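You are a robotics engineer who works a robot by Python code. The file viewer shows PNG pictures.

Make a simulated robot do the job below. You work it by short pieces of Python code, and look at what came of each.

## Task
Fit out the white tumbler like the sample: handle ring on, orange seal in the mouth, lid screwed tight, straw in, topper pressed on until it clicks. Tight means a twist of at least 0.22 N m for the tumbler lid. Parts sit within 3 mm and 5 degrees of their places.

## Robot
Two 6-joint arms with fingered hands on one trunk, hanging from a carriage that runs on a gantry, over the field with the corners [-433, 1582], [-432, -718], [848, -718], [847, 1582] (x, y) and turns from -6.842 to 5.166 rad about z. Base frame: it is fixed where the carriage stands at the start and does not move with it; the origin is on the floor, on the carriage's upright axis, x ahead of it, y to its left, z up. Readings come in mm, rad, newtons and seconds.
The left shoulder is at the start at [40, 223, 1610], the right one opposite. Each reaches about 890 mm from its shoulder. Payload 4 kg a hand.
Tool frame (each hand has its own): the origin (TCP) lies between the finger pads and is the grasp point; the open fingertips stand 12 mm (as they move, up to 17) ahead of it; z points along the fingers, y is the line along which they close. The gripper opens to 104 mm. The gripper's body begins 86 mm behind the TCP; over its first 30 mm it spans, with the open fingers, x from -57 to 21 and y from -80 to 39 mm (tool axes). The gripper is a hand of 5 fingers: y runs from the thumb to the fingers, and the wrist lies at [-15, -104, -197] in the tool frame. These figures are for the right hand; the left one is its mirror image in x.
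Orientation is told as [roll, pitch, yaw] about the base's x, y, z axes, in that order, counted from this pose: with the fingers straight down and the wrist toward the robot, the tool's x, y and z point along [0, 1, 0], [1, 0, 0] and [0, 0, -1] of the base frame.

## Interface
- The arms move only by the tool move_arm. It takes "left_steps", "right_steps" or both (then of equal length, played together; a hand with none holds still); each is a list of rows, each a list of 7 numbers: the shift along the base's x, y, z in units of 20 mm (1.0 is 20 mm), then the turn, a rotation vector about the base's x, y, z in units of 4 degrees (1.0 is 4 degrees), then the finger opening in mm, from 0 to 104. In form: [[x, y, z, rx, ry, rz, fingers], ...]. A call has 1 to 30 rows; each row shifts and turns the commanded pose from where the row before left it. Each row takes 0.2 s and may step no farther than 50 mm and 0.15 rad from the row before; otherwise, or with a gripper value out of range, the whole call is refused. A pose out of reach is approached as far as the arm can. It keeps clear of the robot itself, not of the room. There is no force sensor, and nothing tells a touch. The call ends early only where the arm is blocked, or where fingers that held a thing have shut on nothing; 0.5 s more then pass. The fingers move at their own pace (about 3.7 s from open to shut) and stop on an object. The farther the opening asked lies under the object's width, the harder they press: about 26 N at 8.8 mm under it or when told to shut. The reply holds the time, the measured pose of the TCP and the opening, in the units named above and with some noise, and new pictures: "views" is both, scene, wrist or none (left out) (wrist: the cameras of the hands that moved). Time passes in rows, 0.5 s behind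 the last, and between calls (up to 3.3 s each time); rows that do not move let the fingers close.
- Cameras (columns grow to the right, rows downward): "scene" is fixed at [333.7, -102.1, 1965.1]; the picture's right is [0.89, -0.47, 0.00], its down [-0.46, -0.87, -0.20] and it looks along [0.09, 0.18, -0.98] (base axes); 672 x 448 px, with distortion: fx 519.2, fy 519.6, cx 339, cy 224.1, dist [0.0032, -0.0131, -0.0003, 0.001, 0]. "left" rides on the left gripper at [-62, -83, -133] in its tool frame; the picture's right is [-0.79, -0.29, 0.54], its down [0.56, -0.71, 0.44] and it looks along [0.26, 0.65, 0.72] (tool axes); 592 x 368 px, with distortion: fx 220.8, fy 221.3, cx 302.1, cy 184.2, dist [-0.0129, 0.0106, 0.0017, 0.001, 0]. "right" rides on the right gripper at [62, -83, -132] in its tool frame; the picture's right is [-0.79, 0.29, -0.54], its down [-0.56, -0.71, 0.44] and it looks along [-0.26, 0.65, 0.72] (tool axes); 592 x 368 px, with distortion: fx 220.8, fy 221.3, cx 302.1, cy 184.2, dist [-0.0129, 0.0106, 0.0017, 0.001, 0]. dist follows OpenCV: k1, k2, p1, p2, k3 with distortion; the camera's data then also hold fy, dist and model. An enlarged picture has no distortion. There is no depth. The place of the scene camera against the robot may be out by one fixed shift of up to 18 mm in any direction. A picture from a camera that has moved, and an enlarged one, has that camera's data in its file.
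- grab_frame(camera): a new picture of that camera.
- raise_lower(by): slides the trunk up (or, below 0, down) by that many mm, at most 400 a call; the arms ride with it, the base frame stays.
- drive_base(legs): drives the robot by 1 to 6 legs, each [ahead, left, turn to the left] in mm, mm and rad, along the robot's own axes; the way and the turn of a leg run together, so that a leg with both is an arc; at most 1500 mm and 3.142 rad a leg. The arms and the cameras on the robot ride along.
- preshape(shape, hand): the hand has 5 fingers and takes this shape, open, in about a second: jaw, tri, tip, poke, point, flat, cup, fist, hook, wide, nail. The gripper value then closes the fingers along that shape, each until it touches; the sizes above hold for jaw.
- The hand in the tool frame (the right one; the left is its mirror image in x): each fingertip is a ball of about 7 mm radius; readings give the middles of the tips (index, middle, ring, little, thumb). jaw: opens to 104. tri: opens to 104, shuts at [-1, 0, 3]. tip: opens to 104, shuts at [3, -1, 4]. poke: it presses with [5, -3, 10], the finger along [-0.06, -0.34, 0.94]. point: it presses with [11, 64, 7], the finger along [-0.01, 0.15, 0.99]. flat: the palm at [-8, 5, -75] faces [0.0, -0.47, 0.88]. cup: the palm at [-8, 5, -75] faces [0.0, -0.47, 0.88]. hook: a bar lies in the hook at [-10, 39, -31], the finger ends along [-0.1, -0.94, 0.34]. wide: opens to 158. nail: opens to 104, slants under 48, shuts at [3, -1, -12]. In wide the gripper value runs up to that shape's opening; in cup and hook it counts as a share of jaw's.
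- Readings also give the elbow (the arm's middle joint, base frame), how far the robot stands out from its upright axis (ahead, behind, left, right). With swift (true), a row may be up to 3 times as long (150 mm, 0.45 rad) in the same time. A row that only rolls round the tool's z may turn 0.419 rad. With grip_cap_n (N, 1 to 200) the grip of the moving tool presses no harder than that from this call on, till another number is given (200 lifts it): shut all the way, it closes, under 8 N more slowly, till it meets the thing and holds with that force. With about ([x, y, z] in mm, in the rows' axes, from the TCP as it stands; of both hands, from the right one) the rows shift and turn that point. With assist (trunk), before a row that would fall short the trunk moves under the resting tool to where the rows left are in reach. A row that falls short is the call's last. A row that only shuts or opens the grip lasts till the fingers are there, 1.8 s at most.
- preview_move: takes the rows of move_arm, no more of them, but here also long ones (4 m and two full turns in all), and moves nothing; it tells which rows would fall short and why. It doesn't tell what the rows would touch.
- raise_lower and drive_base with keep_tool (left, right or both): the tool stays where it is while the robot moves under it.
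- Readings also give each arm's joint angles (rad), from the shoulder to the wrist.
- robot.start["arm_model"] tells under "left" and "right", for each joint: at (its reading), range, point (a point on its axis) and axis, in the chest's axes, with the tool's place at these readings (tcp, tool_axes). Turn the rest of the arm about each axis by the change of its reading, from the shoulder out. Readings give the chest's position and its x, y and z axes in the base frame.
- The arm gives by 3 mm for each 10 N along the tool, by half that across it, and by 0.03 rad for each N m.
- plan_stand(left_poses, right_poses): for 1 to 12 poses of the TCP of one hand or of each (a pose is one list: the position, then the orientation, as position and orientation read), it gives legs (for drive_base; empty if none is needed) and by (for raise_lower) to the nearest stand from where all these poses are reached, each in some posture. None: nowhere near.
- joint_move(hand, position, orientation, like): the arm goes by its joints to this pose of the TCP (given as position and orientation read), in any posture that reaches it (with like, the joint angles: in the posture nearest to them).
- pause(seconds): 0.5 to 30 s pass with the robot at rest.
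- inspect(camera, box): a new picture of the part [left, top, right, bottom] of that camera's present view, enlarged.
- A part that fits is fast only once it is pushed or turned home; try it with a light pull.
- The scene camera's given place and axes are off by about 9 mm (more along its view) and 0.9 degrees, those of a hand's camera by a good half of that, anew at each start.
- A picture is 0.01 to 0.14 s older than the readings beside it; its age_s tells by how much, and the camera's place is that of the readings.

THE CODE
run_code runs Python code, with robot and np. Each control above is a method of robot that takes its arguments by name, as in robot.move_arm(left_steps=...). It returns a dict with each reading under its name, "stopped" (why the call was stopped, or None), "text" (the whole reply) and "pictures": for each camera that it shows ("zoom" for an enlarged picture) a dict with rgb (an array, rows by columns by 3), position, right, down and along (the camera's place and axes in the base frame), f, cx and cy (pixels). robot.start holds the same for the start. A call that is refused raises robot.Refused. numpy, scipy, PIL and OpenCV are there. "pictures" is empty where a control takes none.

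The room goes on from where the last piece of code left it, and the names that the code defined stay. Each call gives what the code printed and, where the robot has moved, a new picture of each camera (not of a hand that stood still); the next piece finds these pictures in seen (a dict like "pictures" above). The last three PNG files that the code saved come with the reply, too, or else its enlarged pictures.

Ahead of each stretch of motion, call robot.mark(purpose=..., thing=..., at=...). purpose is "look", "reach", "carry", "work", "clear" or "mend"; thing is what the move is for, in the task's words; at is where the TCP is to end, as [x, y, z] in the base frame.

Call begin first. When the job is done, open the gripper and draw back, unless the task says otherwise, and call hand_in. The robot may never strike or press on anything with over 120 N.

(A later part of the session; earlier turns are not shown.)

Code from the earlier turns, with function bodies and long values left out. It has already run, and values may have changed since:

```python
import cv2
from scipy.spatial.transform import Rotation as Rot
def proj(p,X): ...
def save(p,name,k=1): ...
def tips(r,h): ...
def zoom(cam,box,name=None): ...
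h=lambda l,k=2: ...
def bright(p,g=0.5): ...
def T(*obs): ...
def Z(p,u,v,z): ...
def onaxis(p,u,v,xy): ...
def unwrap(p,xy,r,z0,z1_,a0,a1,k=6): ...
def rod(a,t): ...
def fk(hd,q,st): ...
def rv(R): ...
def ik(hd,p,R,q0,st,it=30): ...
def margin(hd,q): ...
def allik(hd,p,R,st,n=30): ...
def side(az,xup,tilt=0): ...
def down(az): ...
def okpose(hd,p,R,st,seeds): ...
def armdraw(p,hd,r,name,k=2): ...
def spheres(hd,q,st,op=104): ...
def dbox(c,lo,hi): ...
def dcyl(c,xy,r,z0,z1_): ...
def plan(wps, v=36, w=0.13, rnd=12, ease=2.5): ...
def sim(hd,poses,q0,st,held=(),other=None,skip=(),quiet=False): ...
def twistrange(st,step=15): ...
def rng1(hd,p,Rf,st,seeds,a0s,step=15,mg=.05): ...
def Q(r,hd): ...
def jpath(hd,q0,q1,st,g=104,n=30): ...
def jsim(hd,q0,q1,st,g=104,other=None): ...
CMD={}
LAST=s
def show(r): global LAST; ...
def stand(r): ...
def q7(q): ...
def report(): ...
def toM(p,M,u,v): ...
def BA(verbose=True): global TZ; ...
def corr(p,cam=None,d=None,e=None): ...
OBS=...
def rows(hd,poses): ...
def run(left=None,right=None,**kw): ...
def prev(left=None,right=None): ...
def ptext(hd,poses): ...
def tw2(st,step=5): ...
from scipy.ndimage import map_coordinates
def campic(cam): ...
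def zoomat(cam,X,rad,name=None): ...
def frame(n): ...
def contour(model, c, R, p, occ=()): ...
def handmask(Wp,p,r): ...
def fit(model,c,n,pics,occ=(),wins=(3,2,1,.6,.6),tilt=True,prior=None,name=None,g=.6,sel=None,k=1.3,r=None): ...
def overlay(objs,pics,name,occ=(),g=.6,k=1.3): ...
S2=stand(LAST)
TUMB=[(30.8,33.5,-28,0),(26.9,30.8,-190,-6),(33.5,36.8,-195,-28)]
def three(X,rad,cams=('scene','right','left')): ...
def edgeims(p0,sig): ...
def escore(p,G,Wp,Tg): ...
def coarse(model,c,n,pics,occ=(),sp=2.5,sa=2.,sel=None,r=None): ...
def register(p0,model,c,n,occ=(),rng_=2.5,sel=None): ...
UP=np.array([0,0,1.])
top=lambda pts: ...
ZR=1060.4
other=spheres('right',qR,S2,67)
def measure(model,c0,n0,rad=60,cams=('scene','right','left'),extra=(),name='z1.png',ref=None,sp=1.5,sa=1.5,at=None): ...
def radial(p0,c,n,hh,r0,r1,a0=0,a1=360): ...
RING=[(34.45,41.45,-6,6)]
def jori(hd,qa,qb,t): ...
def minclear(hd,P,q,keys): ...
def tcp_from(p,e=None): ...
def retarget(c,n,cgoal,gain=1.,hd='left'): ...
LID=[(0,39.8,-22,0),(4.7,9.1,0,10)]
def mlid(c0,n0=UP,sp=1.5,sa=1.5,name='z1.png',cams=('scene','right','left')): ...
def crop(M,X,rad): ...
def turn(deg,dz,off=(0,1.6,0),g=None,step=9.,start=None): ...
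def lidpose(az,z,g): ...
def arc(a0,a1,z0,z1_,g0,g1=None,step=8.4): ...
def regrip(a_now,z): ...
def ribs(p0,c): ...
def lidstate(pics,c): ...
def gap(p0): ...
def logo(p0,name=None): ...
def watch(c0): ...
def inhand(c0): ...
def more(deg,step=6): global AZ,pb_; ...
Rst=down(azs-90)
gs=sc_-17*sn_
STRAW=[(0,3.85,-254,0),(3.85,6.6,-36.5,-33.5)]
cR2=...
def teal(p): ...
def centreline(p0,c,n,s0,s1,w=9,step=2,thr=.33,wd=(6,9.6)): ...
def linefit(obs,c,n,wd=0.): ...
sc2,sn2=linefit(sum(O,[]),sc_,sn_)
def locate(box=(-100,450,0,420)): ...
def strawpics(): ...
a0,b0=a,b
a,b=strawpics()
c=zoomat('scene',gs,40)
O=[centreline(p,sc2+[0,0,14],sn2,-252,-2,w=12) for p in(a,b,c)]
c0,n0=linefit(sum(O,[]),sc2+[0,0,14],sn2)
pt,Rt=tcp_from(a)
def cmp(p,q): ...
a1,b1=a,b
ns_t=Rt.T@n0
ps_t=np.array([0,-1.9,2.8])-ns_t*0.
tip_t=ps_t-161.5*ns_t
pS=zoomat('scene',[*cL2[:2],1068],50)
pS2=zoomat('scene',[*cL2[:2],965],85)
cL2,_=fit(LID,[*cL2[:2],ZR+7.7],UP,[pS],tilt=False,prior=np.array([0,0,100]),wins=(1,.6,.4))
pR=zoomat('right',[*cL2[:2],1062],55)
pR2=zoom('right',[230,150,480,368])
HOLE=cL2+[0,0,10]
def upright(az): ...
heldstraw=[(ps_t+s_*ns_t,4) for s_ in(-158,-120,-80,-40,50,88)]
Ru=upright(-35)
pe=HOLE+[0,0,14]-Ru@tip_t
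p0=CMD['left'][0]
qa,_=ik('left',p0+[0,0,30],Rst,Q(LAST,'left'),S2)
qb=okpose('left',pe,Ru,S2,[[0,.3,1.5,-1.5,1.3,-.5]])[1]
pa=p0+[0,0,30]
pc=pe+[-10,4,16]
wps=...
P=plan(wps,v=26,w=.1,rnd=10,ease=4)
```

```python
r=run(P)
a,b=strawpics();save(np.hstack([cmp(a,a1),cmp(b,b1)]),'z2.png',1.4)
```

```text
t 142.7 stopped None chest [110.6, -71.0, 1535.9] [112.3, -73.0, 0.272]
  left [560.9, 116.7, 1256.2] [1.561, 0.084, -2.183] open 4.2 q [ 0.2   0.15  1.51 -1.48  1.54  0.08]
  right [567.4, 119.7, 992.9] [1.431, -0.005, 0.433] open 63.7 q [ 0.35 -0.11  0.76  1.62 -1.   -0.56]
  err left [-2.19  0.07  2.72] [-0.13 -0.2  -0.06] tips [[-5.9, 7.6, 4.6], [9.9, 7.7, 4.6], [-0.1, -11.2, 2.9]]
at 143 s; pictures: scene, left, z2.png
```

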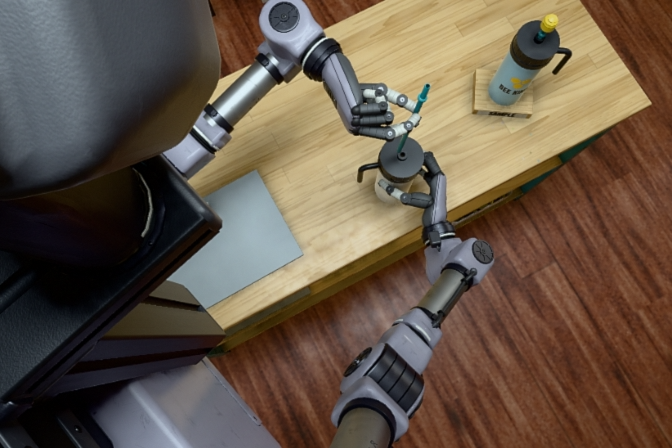

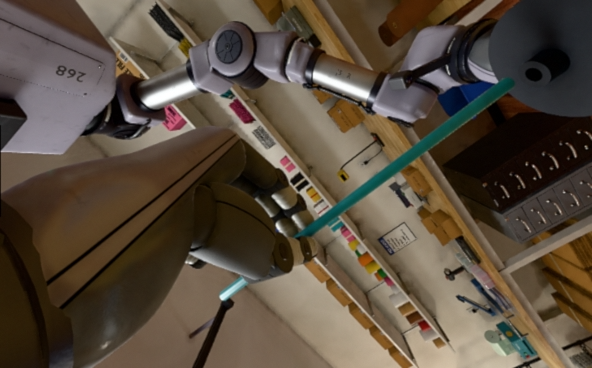

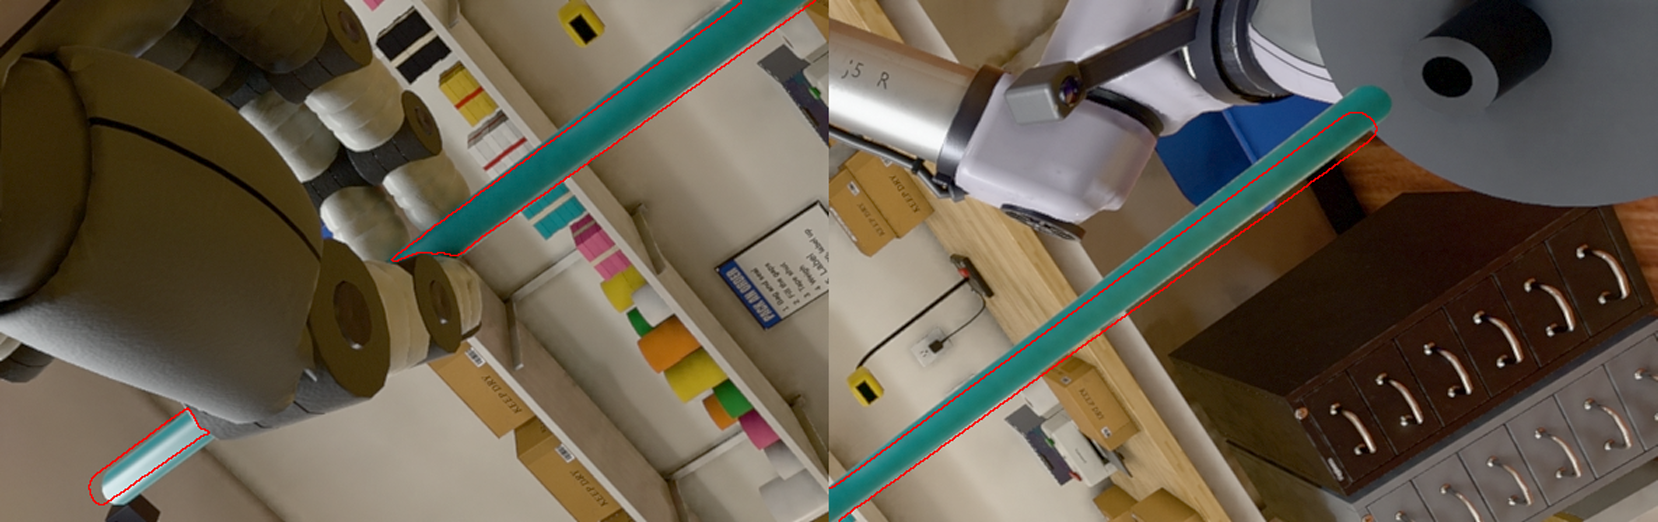

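```python
def share(src,dst):
    dst['cx']+=(src['cx']-src['cx0'])/src['f']*dst['f'];dst['cy']+=(src['cy']-src['cy0'])/src['f']*dst['f'];return dst
def mstraw(tip0,n0=UP,name='z1.png',inside=False):
    pics=three(HOLE+[0,0,6],30);me=[([(0,4.5,0,254)],tip0,frame(n0))]
    for p in pics: register(p,LID,cL2,UP,me,rng_=1 if p['cam']=='scene' else 3.5,sel=lambda q:q[:,2]>-1)
    ex=[share(pics[0],zoomat('scene',tip0+170*n0,60)),share(pics[2],zoom('left',[300,90,500,245])),share(pics[1],zoomat('right',HOLE+[0,0,45],35))]
    c,n=tip0,n0;s0=max(4,HOLE[2]+4-tip0[2])
    for w in(14,8):
        O=[centreline(p,c,n,s0+(10 if p['cam']=='scene' else 3),250,w=w,step=1 if i<3 else 3,wd=(7,8.7)) for i,p in enumerate(pics+ex)];c,n=linefit(sum(O,[]),c,n)
    print([len(o) for o in O])
    if not inside:
        p=corr(pics[1]);ss=np.arange(-12,12,.05);uv=proj(p,c+np.outer(ss,n));m=map_coordinates(teal(pics[1]),[uv[:,1],uv[:,0]],order=1)>.33;c=c+n*(ss[np.nonzero(m)[0][0]]+.2)
    at=c+n*(HOLE[2]-c[2])/n[2]
    print('tip - hole',c-HOLE,'axis at hole',(at-HOLE)[:2],'tilt',np.degrees(n[:2]))
    overlay([(LID,cL2,np.eye(3)),([(0,3.85,0,254)],c,frame(n))],pics+ex[:1],name,k=1.1);return c,n,pics
t1,n1,pics=mstraw(HOLE+[0,0,15])
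```

```text
reg scene [ 0.45 -0.  ]
reg right [-0.8  -0.45]
reg left [-0.4   0.15]
line [ 558.99  122.04 1093.1 ] [  3.01  -3.39 100.  ] n 93 med 0.05 width 7.4
line [ 559.01  121.98 1093.1 ] [ 3.04 -3.32 99.9 ] n 100 med 0.04 width 7.45
[0, 29, 2, 18, 29, 22]
tip - hole [-7.4   5.37 16.55] axis at hole [-7.91  5.92] tilt [ 1.74 -1.9 ]
at 143 s; pictures: z1.png
```

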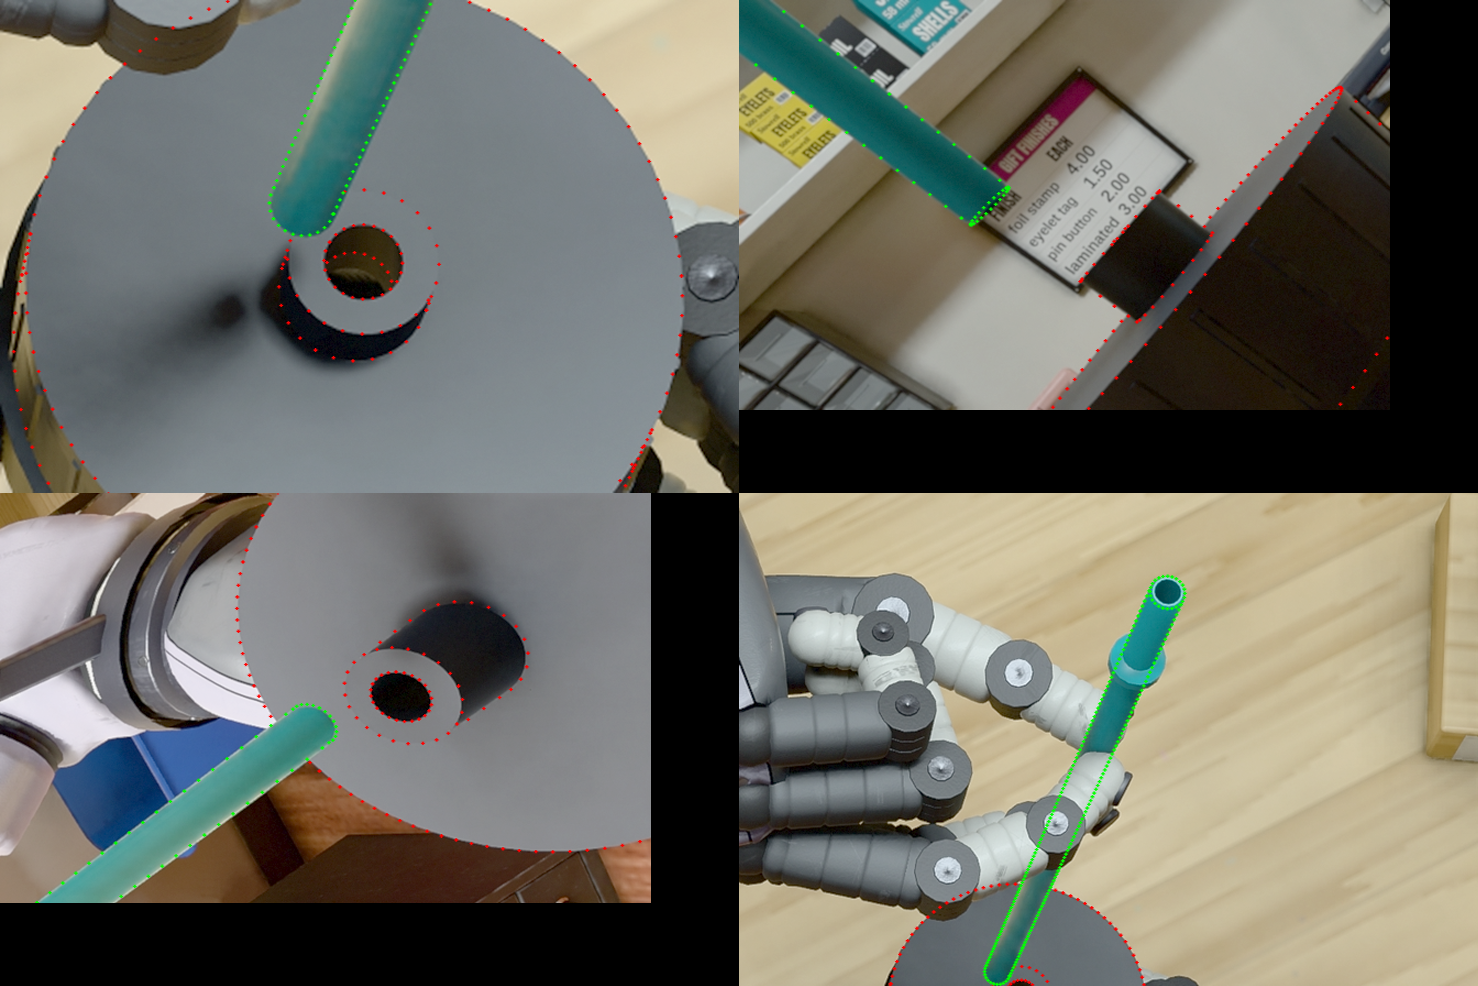

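```python
tgt=HOLE+[0,0,3.5]
r=run(plan([CMD['left'],retarget(t1,n1,tgt,1.)],v=3.5,ease=2))
t2,n2,pics=mstraw(tgt)
```

```text
t 144.2 stopped None chest [110.6, -71.1, 1535.9] [112.3, -73.1, 0.272]
  left [563.4, 116.6, 1242.0] [1.596, 0.081, -2.181] open 4.2 q [ 0.19  0.14  1.45 -1.46  1.54 -0.01]
  right [567.3, 119.7, 992.9] [1.431, -0.005, 0.433] open 63.7 q [ 0.35 -0.11  0.75  1.62 -1.   -0.56]
  err left [-2.26  0.07  1.43] [ 0.49  0.   -0.11] tips [[-5.9, 7.6, 4.6], [9.9, 7.7, 4.6], [-0.1, -11.2, 2.9]]
reg scene [ 0.3  -0.05]
reg right [-0.85 -0.2 ]
reg left [-0.7  -0.45]
line [ 565.54  118.21 1081.6 ] [  0.39  -0.7  100.  ] n 139 med 0.05 width 7.4
line [ 565.54  118.22 1081.6 ] [  0.39  -0.7  100.  ] n 133 med 0.05 width 7.45
[19, 26, 6, 27, 32, 23]
tip - hole [-0.93  1.67  2.85] axis at hole [-0.94  1.69] tilt [ 0.22 -0.4 ]
at 144 s; pictures: scene, left, z1.png
```

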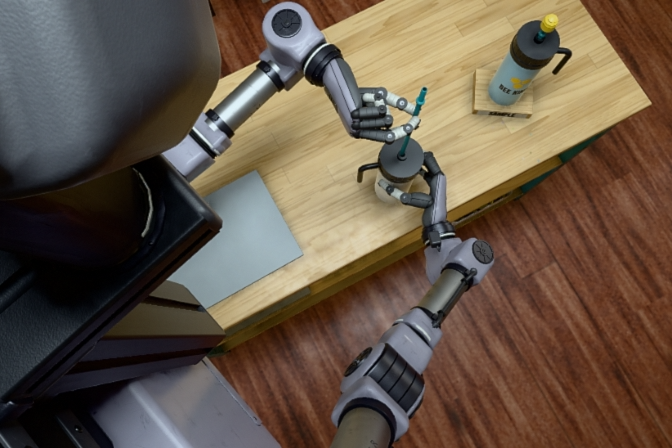

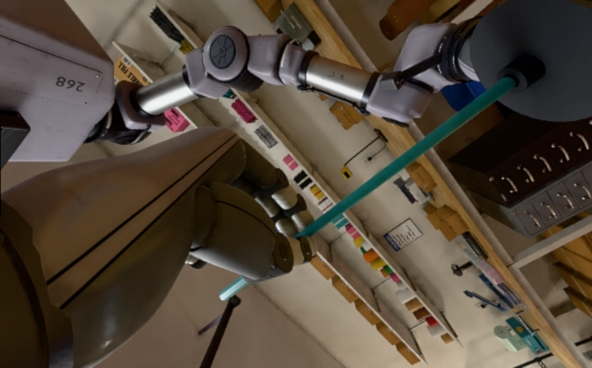

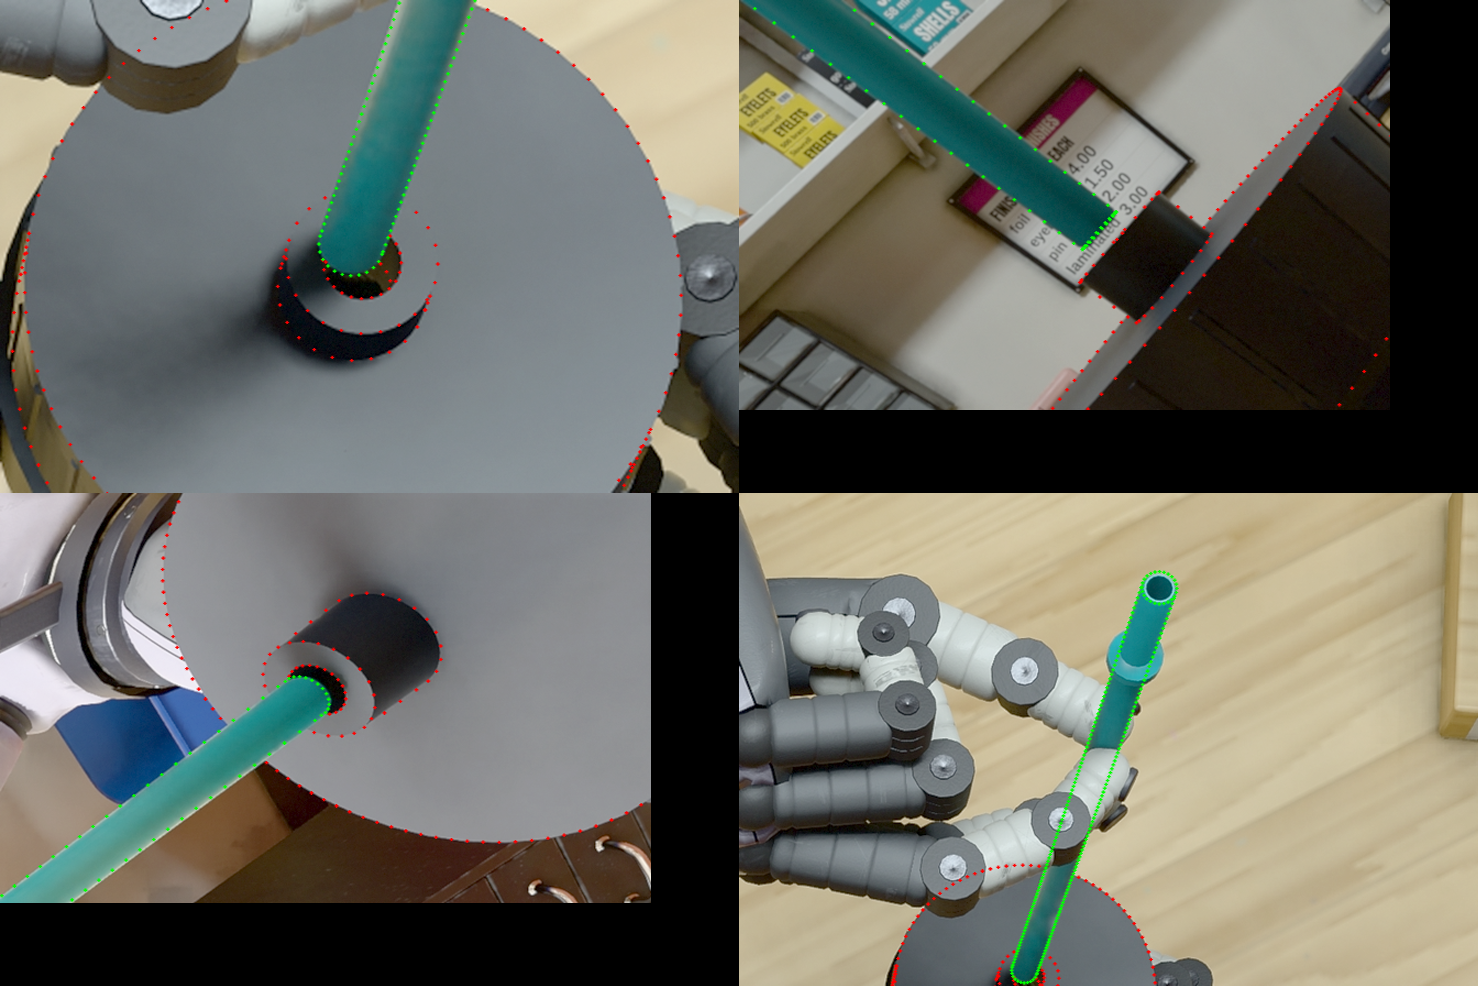

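```python
p0,R0_,_=CMD['left'];d=np.r_[(HOLE-t2)[:2],-1.2]
r=run([(p0+d*t,R0_,0) for t in(.5,1,1)])
t3,n3,pics=mstraw(t2+d,n2,inside=True)
```

```text
t 145.3 stopped None chest [110.6, -71.0, 1535.9] [112.3, -73.1, 0.272]
  left [564.2, 115.5, 1240.7] [1.603, 0.075, -2.18] open 4.1 q [ 0.19  0.13  1.44 -1.46  1.54 -0.02]
  right [567.5, 119.6, 993.0] [1.431, -0.005, 0.433] open 63.7 q [ 0.35 -0.11  0.76  1.62 -1.   -0.56]
  err left [-2.39  0.64  1.33] [-0.02 -0.13 -0.08] tips [[-5.9, 7.6, 4.6], [9.9, 7.7, 4.6], [1.1, -11.2, 2.6]]
reg scene [0.7  0.05]
reg right [-0.7  -0.55]
reg left [-1.05  0.4 ]
line [ 568.31  118.17 1079.75] [ -0.79  -1.58 100.  ] n 149 med 0.05 width 7.4
line [ 568.3   118.15 1079.75] [-0.78 -1.57 99.98] n 140 med 0.05 width 7.45
[24, 28, 4, 26, 34, 24]
tip - hole [1.84 1.59 1.65] axis at hole [1.85 1.62] tilt [-0.45 -0.9 ]
at 145 s; pictures: scene, z1.png
```

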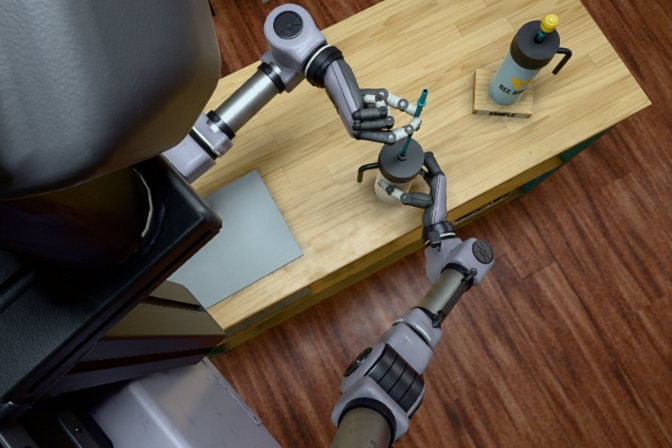

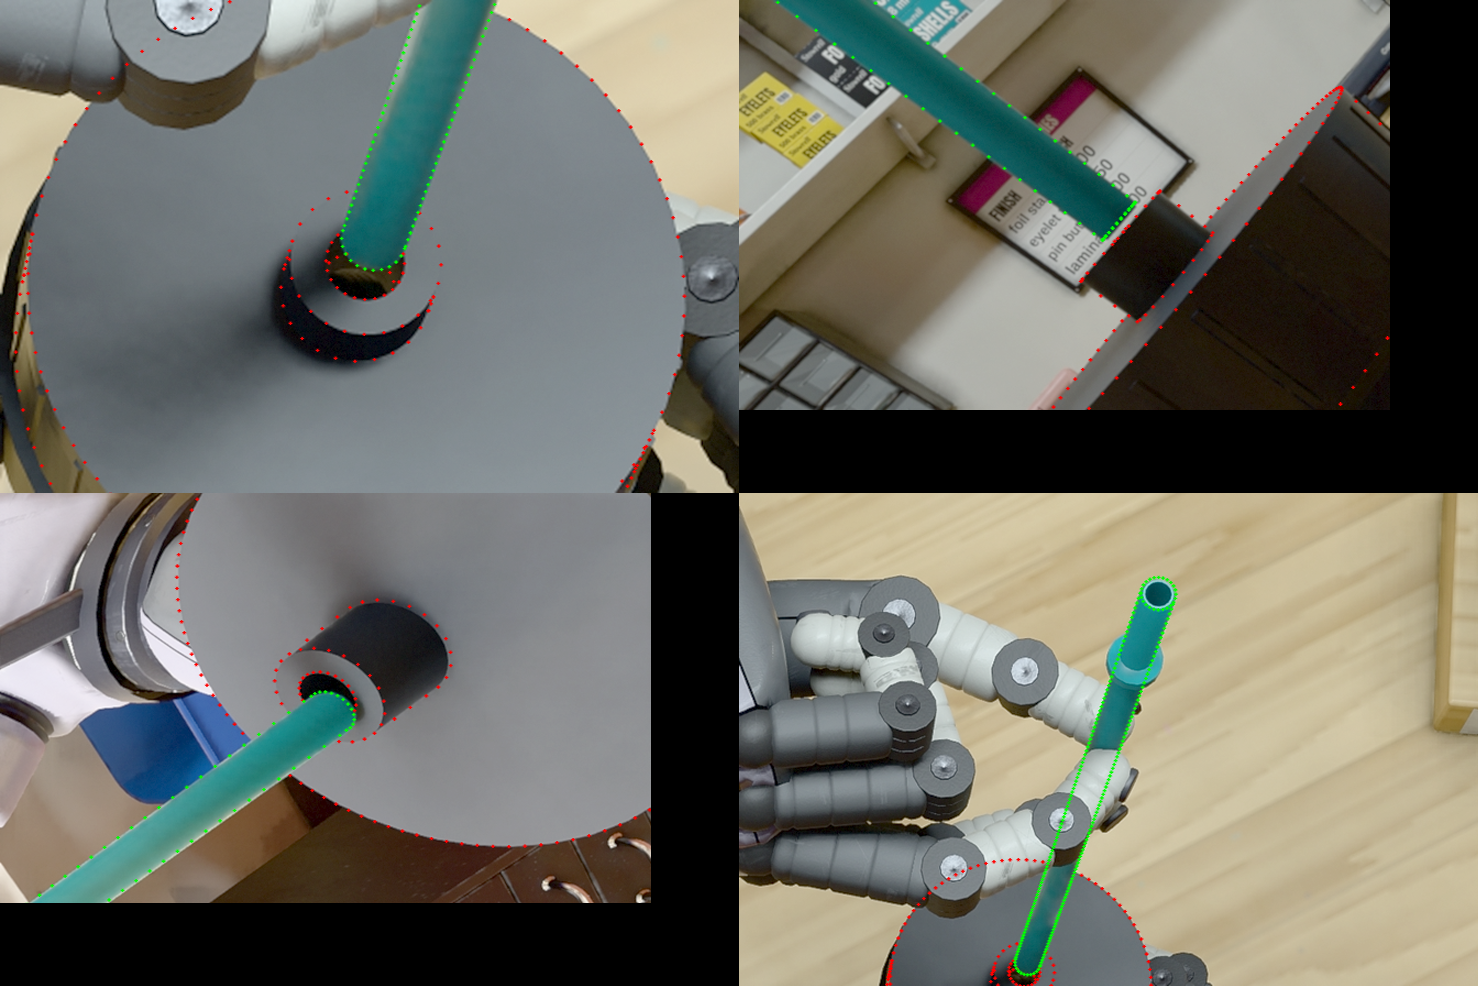

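```python
p0,R0_,_=CMD['left'];d=np.r_[(HOLE-t3)[:2],0]
r=run([(p0+d*t,R0_,0) for t in(.5,1,1)])
t4,n4_,pics=mstraw(t3+d,n3,inside=True)
```

```text
t 146.4 stopped None chest [110.6, -71.0, 1535.9] [112.3, -73.0, 0.272]
  left [563.4, 114.3, 1240.1] [1.603, 0.075, -2.18] open 4.2 q [ 0.18  0.13  1.45 -1.46  1.54 -0.02]
  right [567.4, 119.6, 993.0] [1.431, -0.005, 0.433] open 63.7 q [ 0.35 -0.11  0.75  1.62 -1.   -0.56]
  err left [-1.35  1.03  0.73] [-0.02 -0.13 -0.08] tips [[-5.9, 7.6, 4.6], [9.9, 7.7, 4.6], [0.2, -10.9, 3.2]]
reg scene [0.5  0.05]
reg right [-0.65 -0.45]
reg left [-0.15  1.  ]
line [ 564.37  112.4  1079.67] [  1.     0.75 100.04] n 136 med 0.05 width 7.55
line [ 564.36  112.44 1079.67] [ 1.01  0.74 99.99] n 141 med 0.04 width 7.5
[27, 26, 6, 27, 33, 22]
tip - hole [-2.1  -4.12  1.57] axis at hole [-2.12 -4.13] tilt [0.58 0.42]
at 146 s; pictures: scene, z1.png
```

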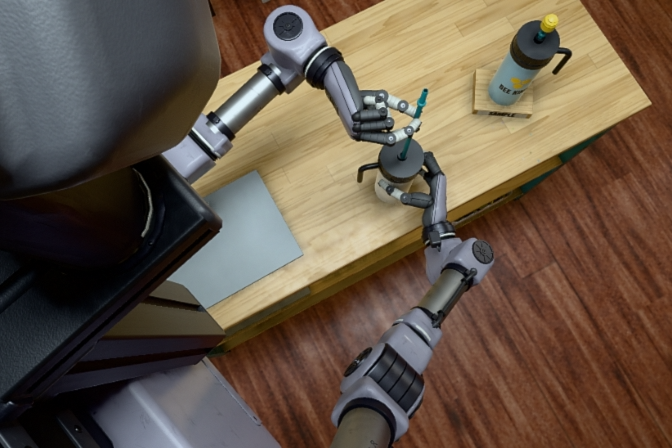

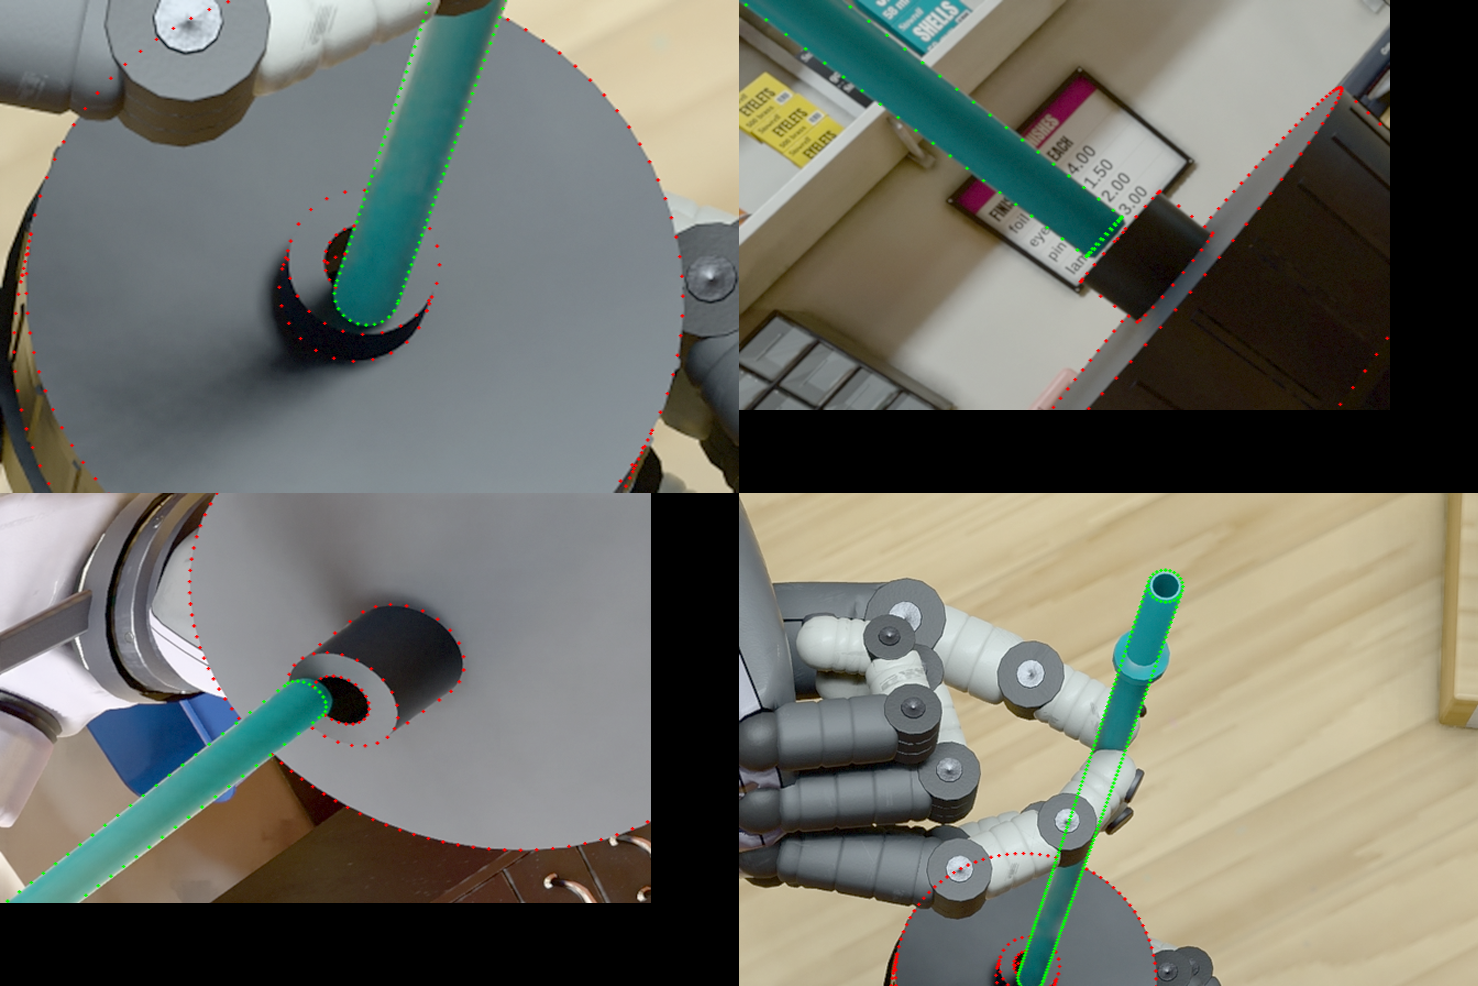

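```python
def tiptrack():
    p=zoom('left',[470,55,550,125]);m=teal(p)>.33;n,lab,st_,ce=cv2.connectedComponentsWithStats(m.astype(np.uint8));m=lab==1+st_[1:,4].argmax()
    v,u=np.nonzero(m);s_=u*.79-v*.61;k=s_>s_.max()-40;sc=p['f']/135
    return np.round([(u[k].mean()*.61+v[k].mean()*.79)/sc,s_.max()/sc],2)
print(tiptrack())
for i in range(4):
    r=robot.pause(seconds=.5);print(r['t'],tiptrack(),r['left_opening'],[r['left_fingertips'][j] for j in(0,1,4)])
LAST=r
t4,n4_,pics=mstraw(t4,n4_,inside=True)
```

```text
[32.13 18.29]
146.9 [32.01 18.19] 4.2 [[-5.9, 7.6, 4.6], [9.9, 7.7, 4.6], [0.2, -10.9, 3.2]]
147.4 [32.02 18.2 ] 4.2 [[-5.9, 7.6, 4.6], [9.9, 7.7, 4.6], [0.2, -10.9, 3.2]]
147.9 [32.   18.29] 4.2 [[-5.9, 7.6, 4.6], [9.9, 7.7, 4.6], [0.2, -10.9, 3.2]]
148.4 [32.02 18.17] 4.2 [[-5.9, 7.6, 4.6], [9.9, 7.7, 4.6], [0.2, -10.9, 3.2]]
reg scene [0.35 0.05]
reg right [-0.85 -0.25]
reg left [-0.    0.75]
line [ 564.64  112.31 1079.67] [ 0.96  0.81 99.99] n 146 med 0.04 width 7.5
line [ 564.64  112.31 1079.67] [ 0.96  0.81 99.99] n 144 med 0.05 width 7.5
[27, 26, 8, 28, 33, 22]
tip - hole [-1.83 -4.25  1.57] axis at hole [-1.84 -4.26] tilt [0.55 0.46]
at 148 s; pictures: scene, z1.png
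```

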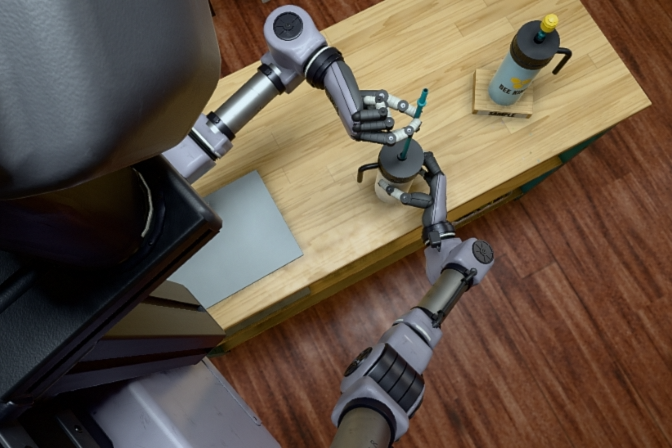

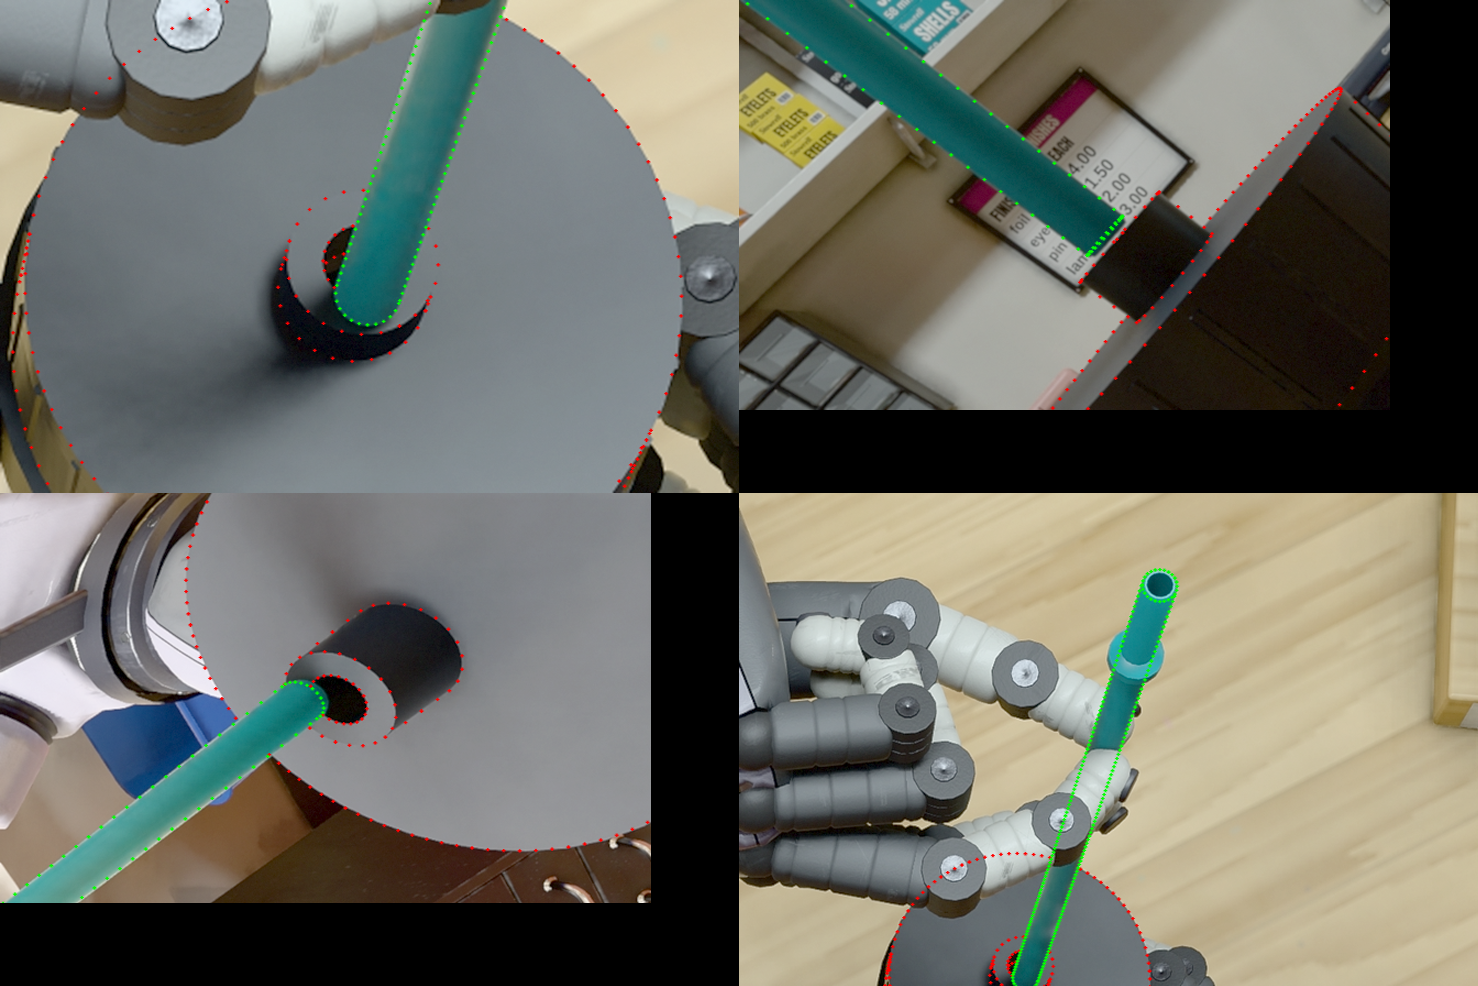

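```python
p0,R0_,_=CMD['left'];d=np.r_[(HOLE-t4)[:2],-.3]
r=run([(p0+d*t,R0_,0) for t in(.2,.5,.8,1,1)]);print(tiptrack())
t5,n5_,pics=mstraw(t4+d,n4_,inside=True)
```

```text
t 149.9 stopped None chest [110.6, -71.0, 1535.9] [112.3, -73.0, 0.272]
  left [564.0, 118.4, 1240.4] [1.603, 0.075, -2.18] open 4.2 q [ 0.19  0.14  1.44 -1.45  1.54 -0.02]
  right [567.4, 119.6, 993.0] [1.431, -0.005, 0.433] open 63.7 q [ 0.35 -0.11  0.75  1.62 -1.   -0.56]
  err left [-2.58  0.89  1.33] [-0.02 -0.13 -0.08] tips [[-5.9, 7.6, 4.6], [9.9, 7.7, 4.6], [0.2, -10.9, 3.2]]
[32.05 18.12]
reg scene [0.45 0.1 ]
reg right [-0.8  -0.35]
reg left [-1.95  0.35]
line [ 565.4   116.76 1079.38] [ 1.18  1.06 99.99] n 142 med 0.04 width 7.48
line [ 565.41  116.8  1079.38] [ 1.16  1.03 99.99] n 137 med 0.04 width 7.5
[23, 28, 4, 28, 30, 24]
tip - hole [-1.05  0.24  1.28] axis at hole [-1.07  0.23] tilt [0.67 0.59]
at 150 s; pictures: scene, left, z1.png
```

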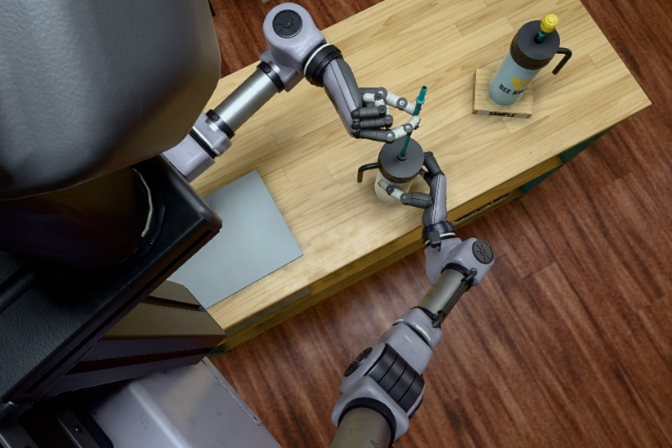

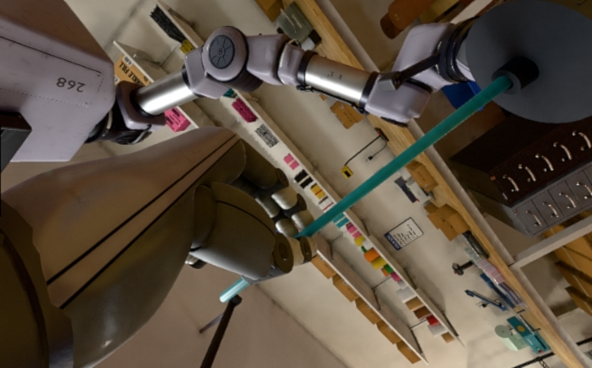

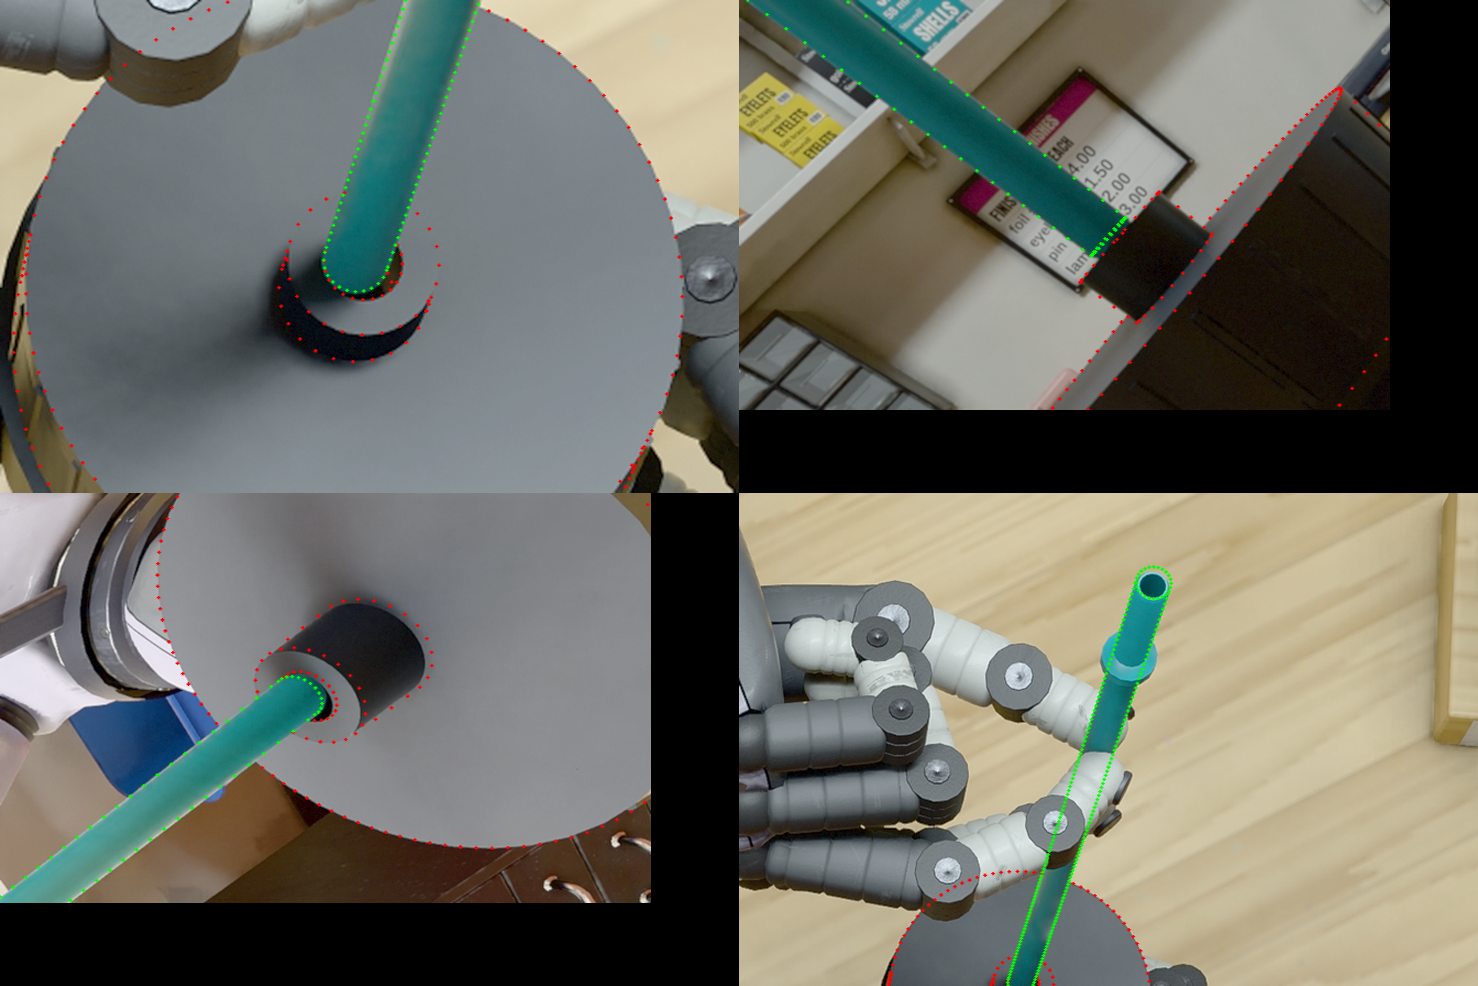

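```python
import inspect as _i
p0,R0,g=CMD['left']
robot.mark(purpose='carry',thing='straw',at=[566,117,1100])
r=run(left=[(p0+[1.2,-0.25,0],R0,0),(p0+[1.2,-0.25,-1.5],R0,0),(p0+[1.2,-0.25,-3.5],R0,0),(p0+[1.2,-0.25,-5.5],R0,0)],grip_cap_n=5)
print(tiptrack())
t6,n6_,pics=mstraw(t5+[1.1,-.25,-5.5],n5_,inside=True)
```

```text
t 151.2 stopped None chest [110.6, -71.1, 1535.9] [112.3, -73.1, 0.272]
  left [566.5, 117.8, 1234.5] [1.603, 0.075, -2.18] open 4.5 q [ 0.19  0.14  1.41 -1.46  1.55 -0.04]
  right [567.4, 119.6, 993.0] [1.431, -0.005, 0.433] open 63.3 q [ 0.35 -0.11  0.75  1.62 -1.   -0.57]
  err left [-1.28  0.54  0.93] [-0.02 -0.13 -0.08] tips [[-5.4, 9.2, 3.2], [9.9, 7.7, 4.6], [0.2, -10.9, 3.2]]
[30.67 12.44]
reg scene [0.2  0.15]
reg right [-0.95 -0.3 ]
reg left [-1.1 -0.2]
line [ 565.83  115.65 1073.9 ] [ 2.26  1.12 99.97] n 157 med 0.08 width 7.45
line [ 565.84  115.67 1073.9 ] [ 2.26  1.12 99.97] n 156 med 0.06 width 7.47
[30, 28, 12, 30, 32, 24]
tip - hole [-0.63 -0.89 -4.2 ] axis at hole [-0.53 -0.84] tilt [1.29 0.64]
at 151 s; pictures: scene, left, z1.png
```

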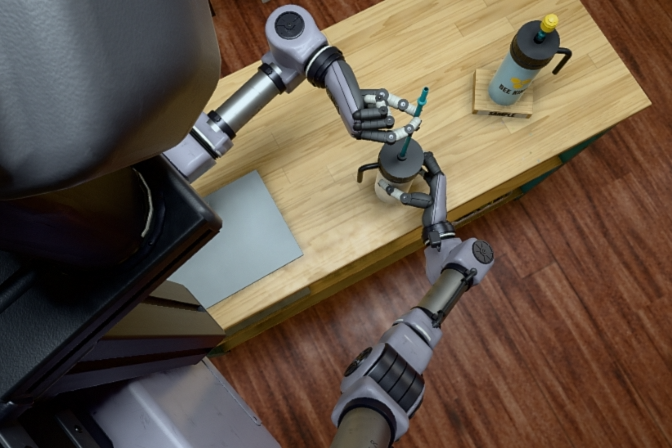

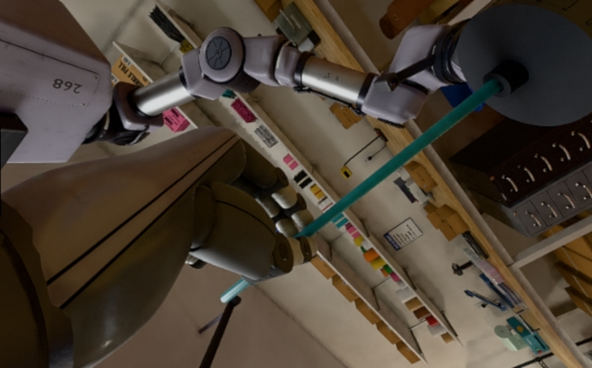

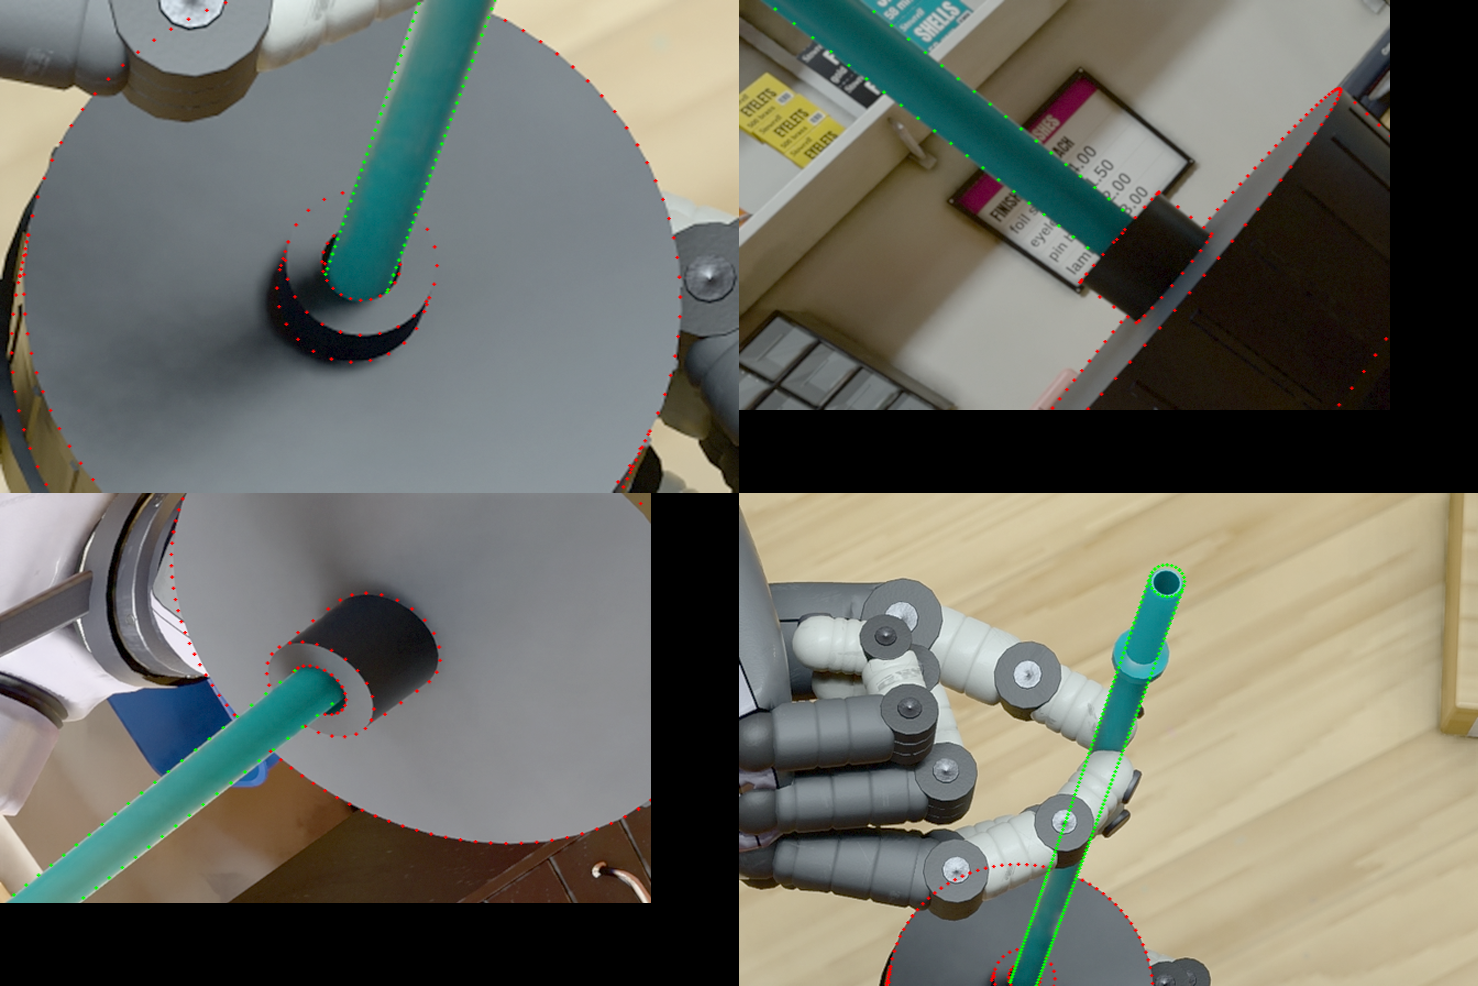

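```python
g1=retarget(t6,n6_,HOLE+[-.2,-.3,-50],gain=.8)
print(g1[0]-CMD['left'][0])
P=plan([CMD['left'],g1],v=9)
print(len(P),ptext('left',P))
r=run(left=P,grip_cap_n=5)
t7,n7_,pics=mstraw(HOLE+[0,0,-50],UP,inside=True)
```

```text
[ -2.46  -0.84 -45.78]
7 every row is in reach
t 153.1 stopped None chest [110.6, -71.1, 1535.9] [112.3, -73.1, 0.272]
  left [564.5, 117.4, 1188.1] [1.607, 0.093, -2.179] open 4.5 q [ 0.18  0.12  1.29 -1.47  1.56 -0.2 ]
  right [567.4, 119.6, 993.1] [1.431, -0.005, 0.433] open 64.5 q [ 0.35 -0.11  0.75  1.62 -1.   -0.57]
  err left [-0.82  0.97  0.31] [ 0.18  0.13 -0.04] tips [[-5.4, 9.2, 3.2], [9.9, 7.7, 4.6], [0.2, -10.9, 3.2]]
reg scene [0.2 0.4]
reg right [-0.95 -0.25]
reg left [-0.7  1.5]
line [ 565.71  115.92 1028.1 ] [  1.     0.13 100.  ] n 152 med 0.08 width 7.45
line [ 565.71  115.91 1028.1 ] [ 0.99  0.13 99.99] n 152 med 0.08 width 7.45
[15, 28, 39, 22, 24, 24]
tip - hole [ -0.75  -0.65 -50.  ] axis at hole [-0.26 -0.58] tilt [0.57 0.07]
at 153 s; pictures: scene, left, z1.png
```

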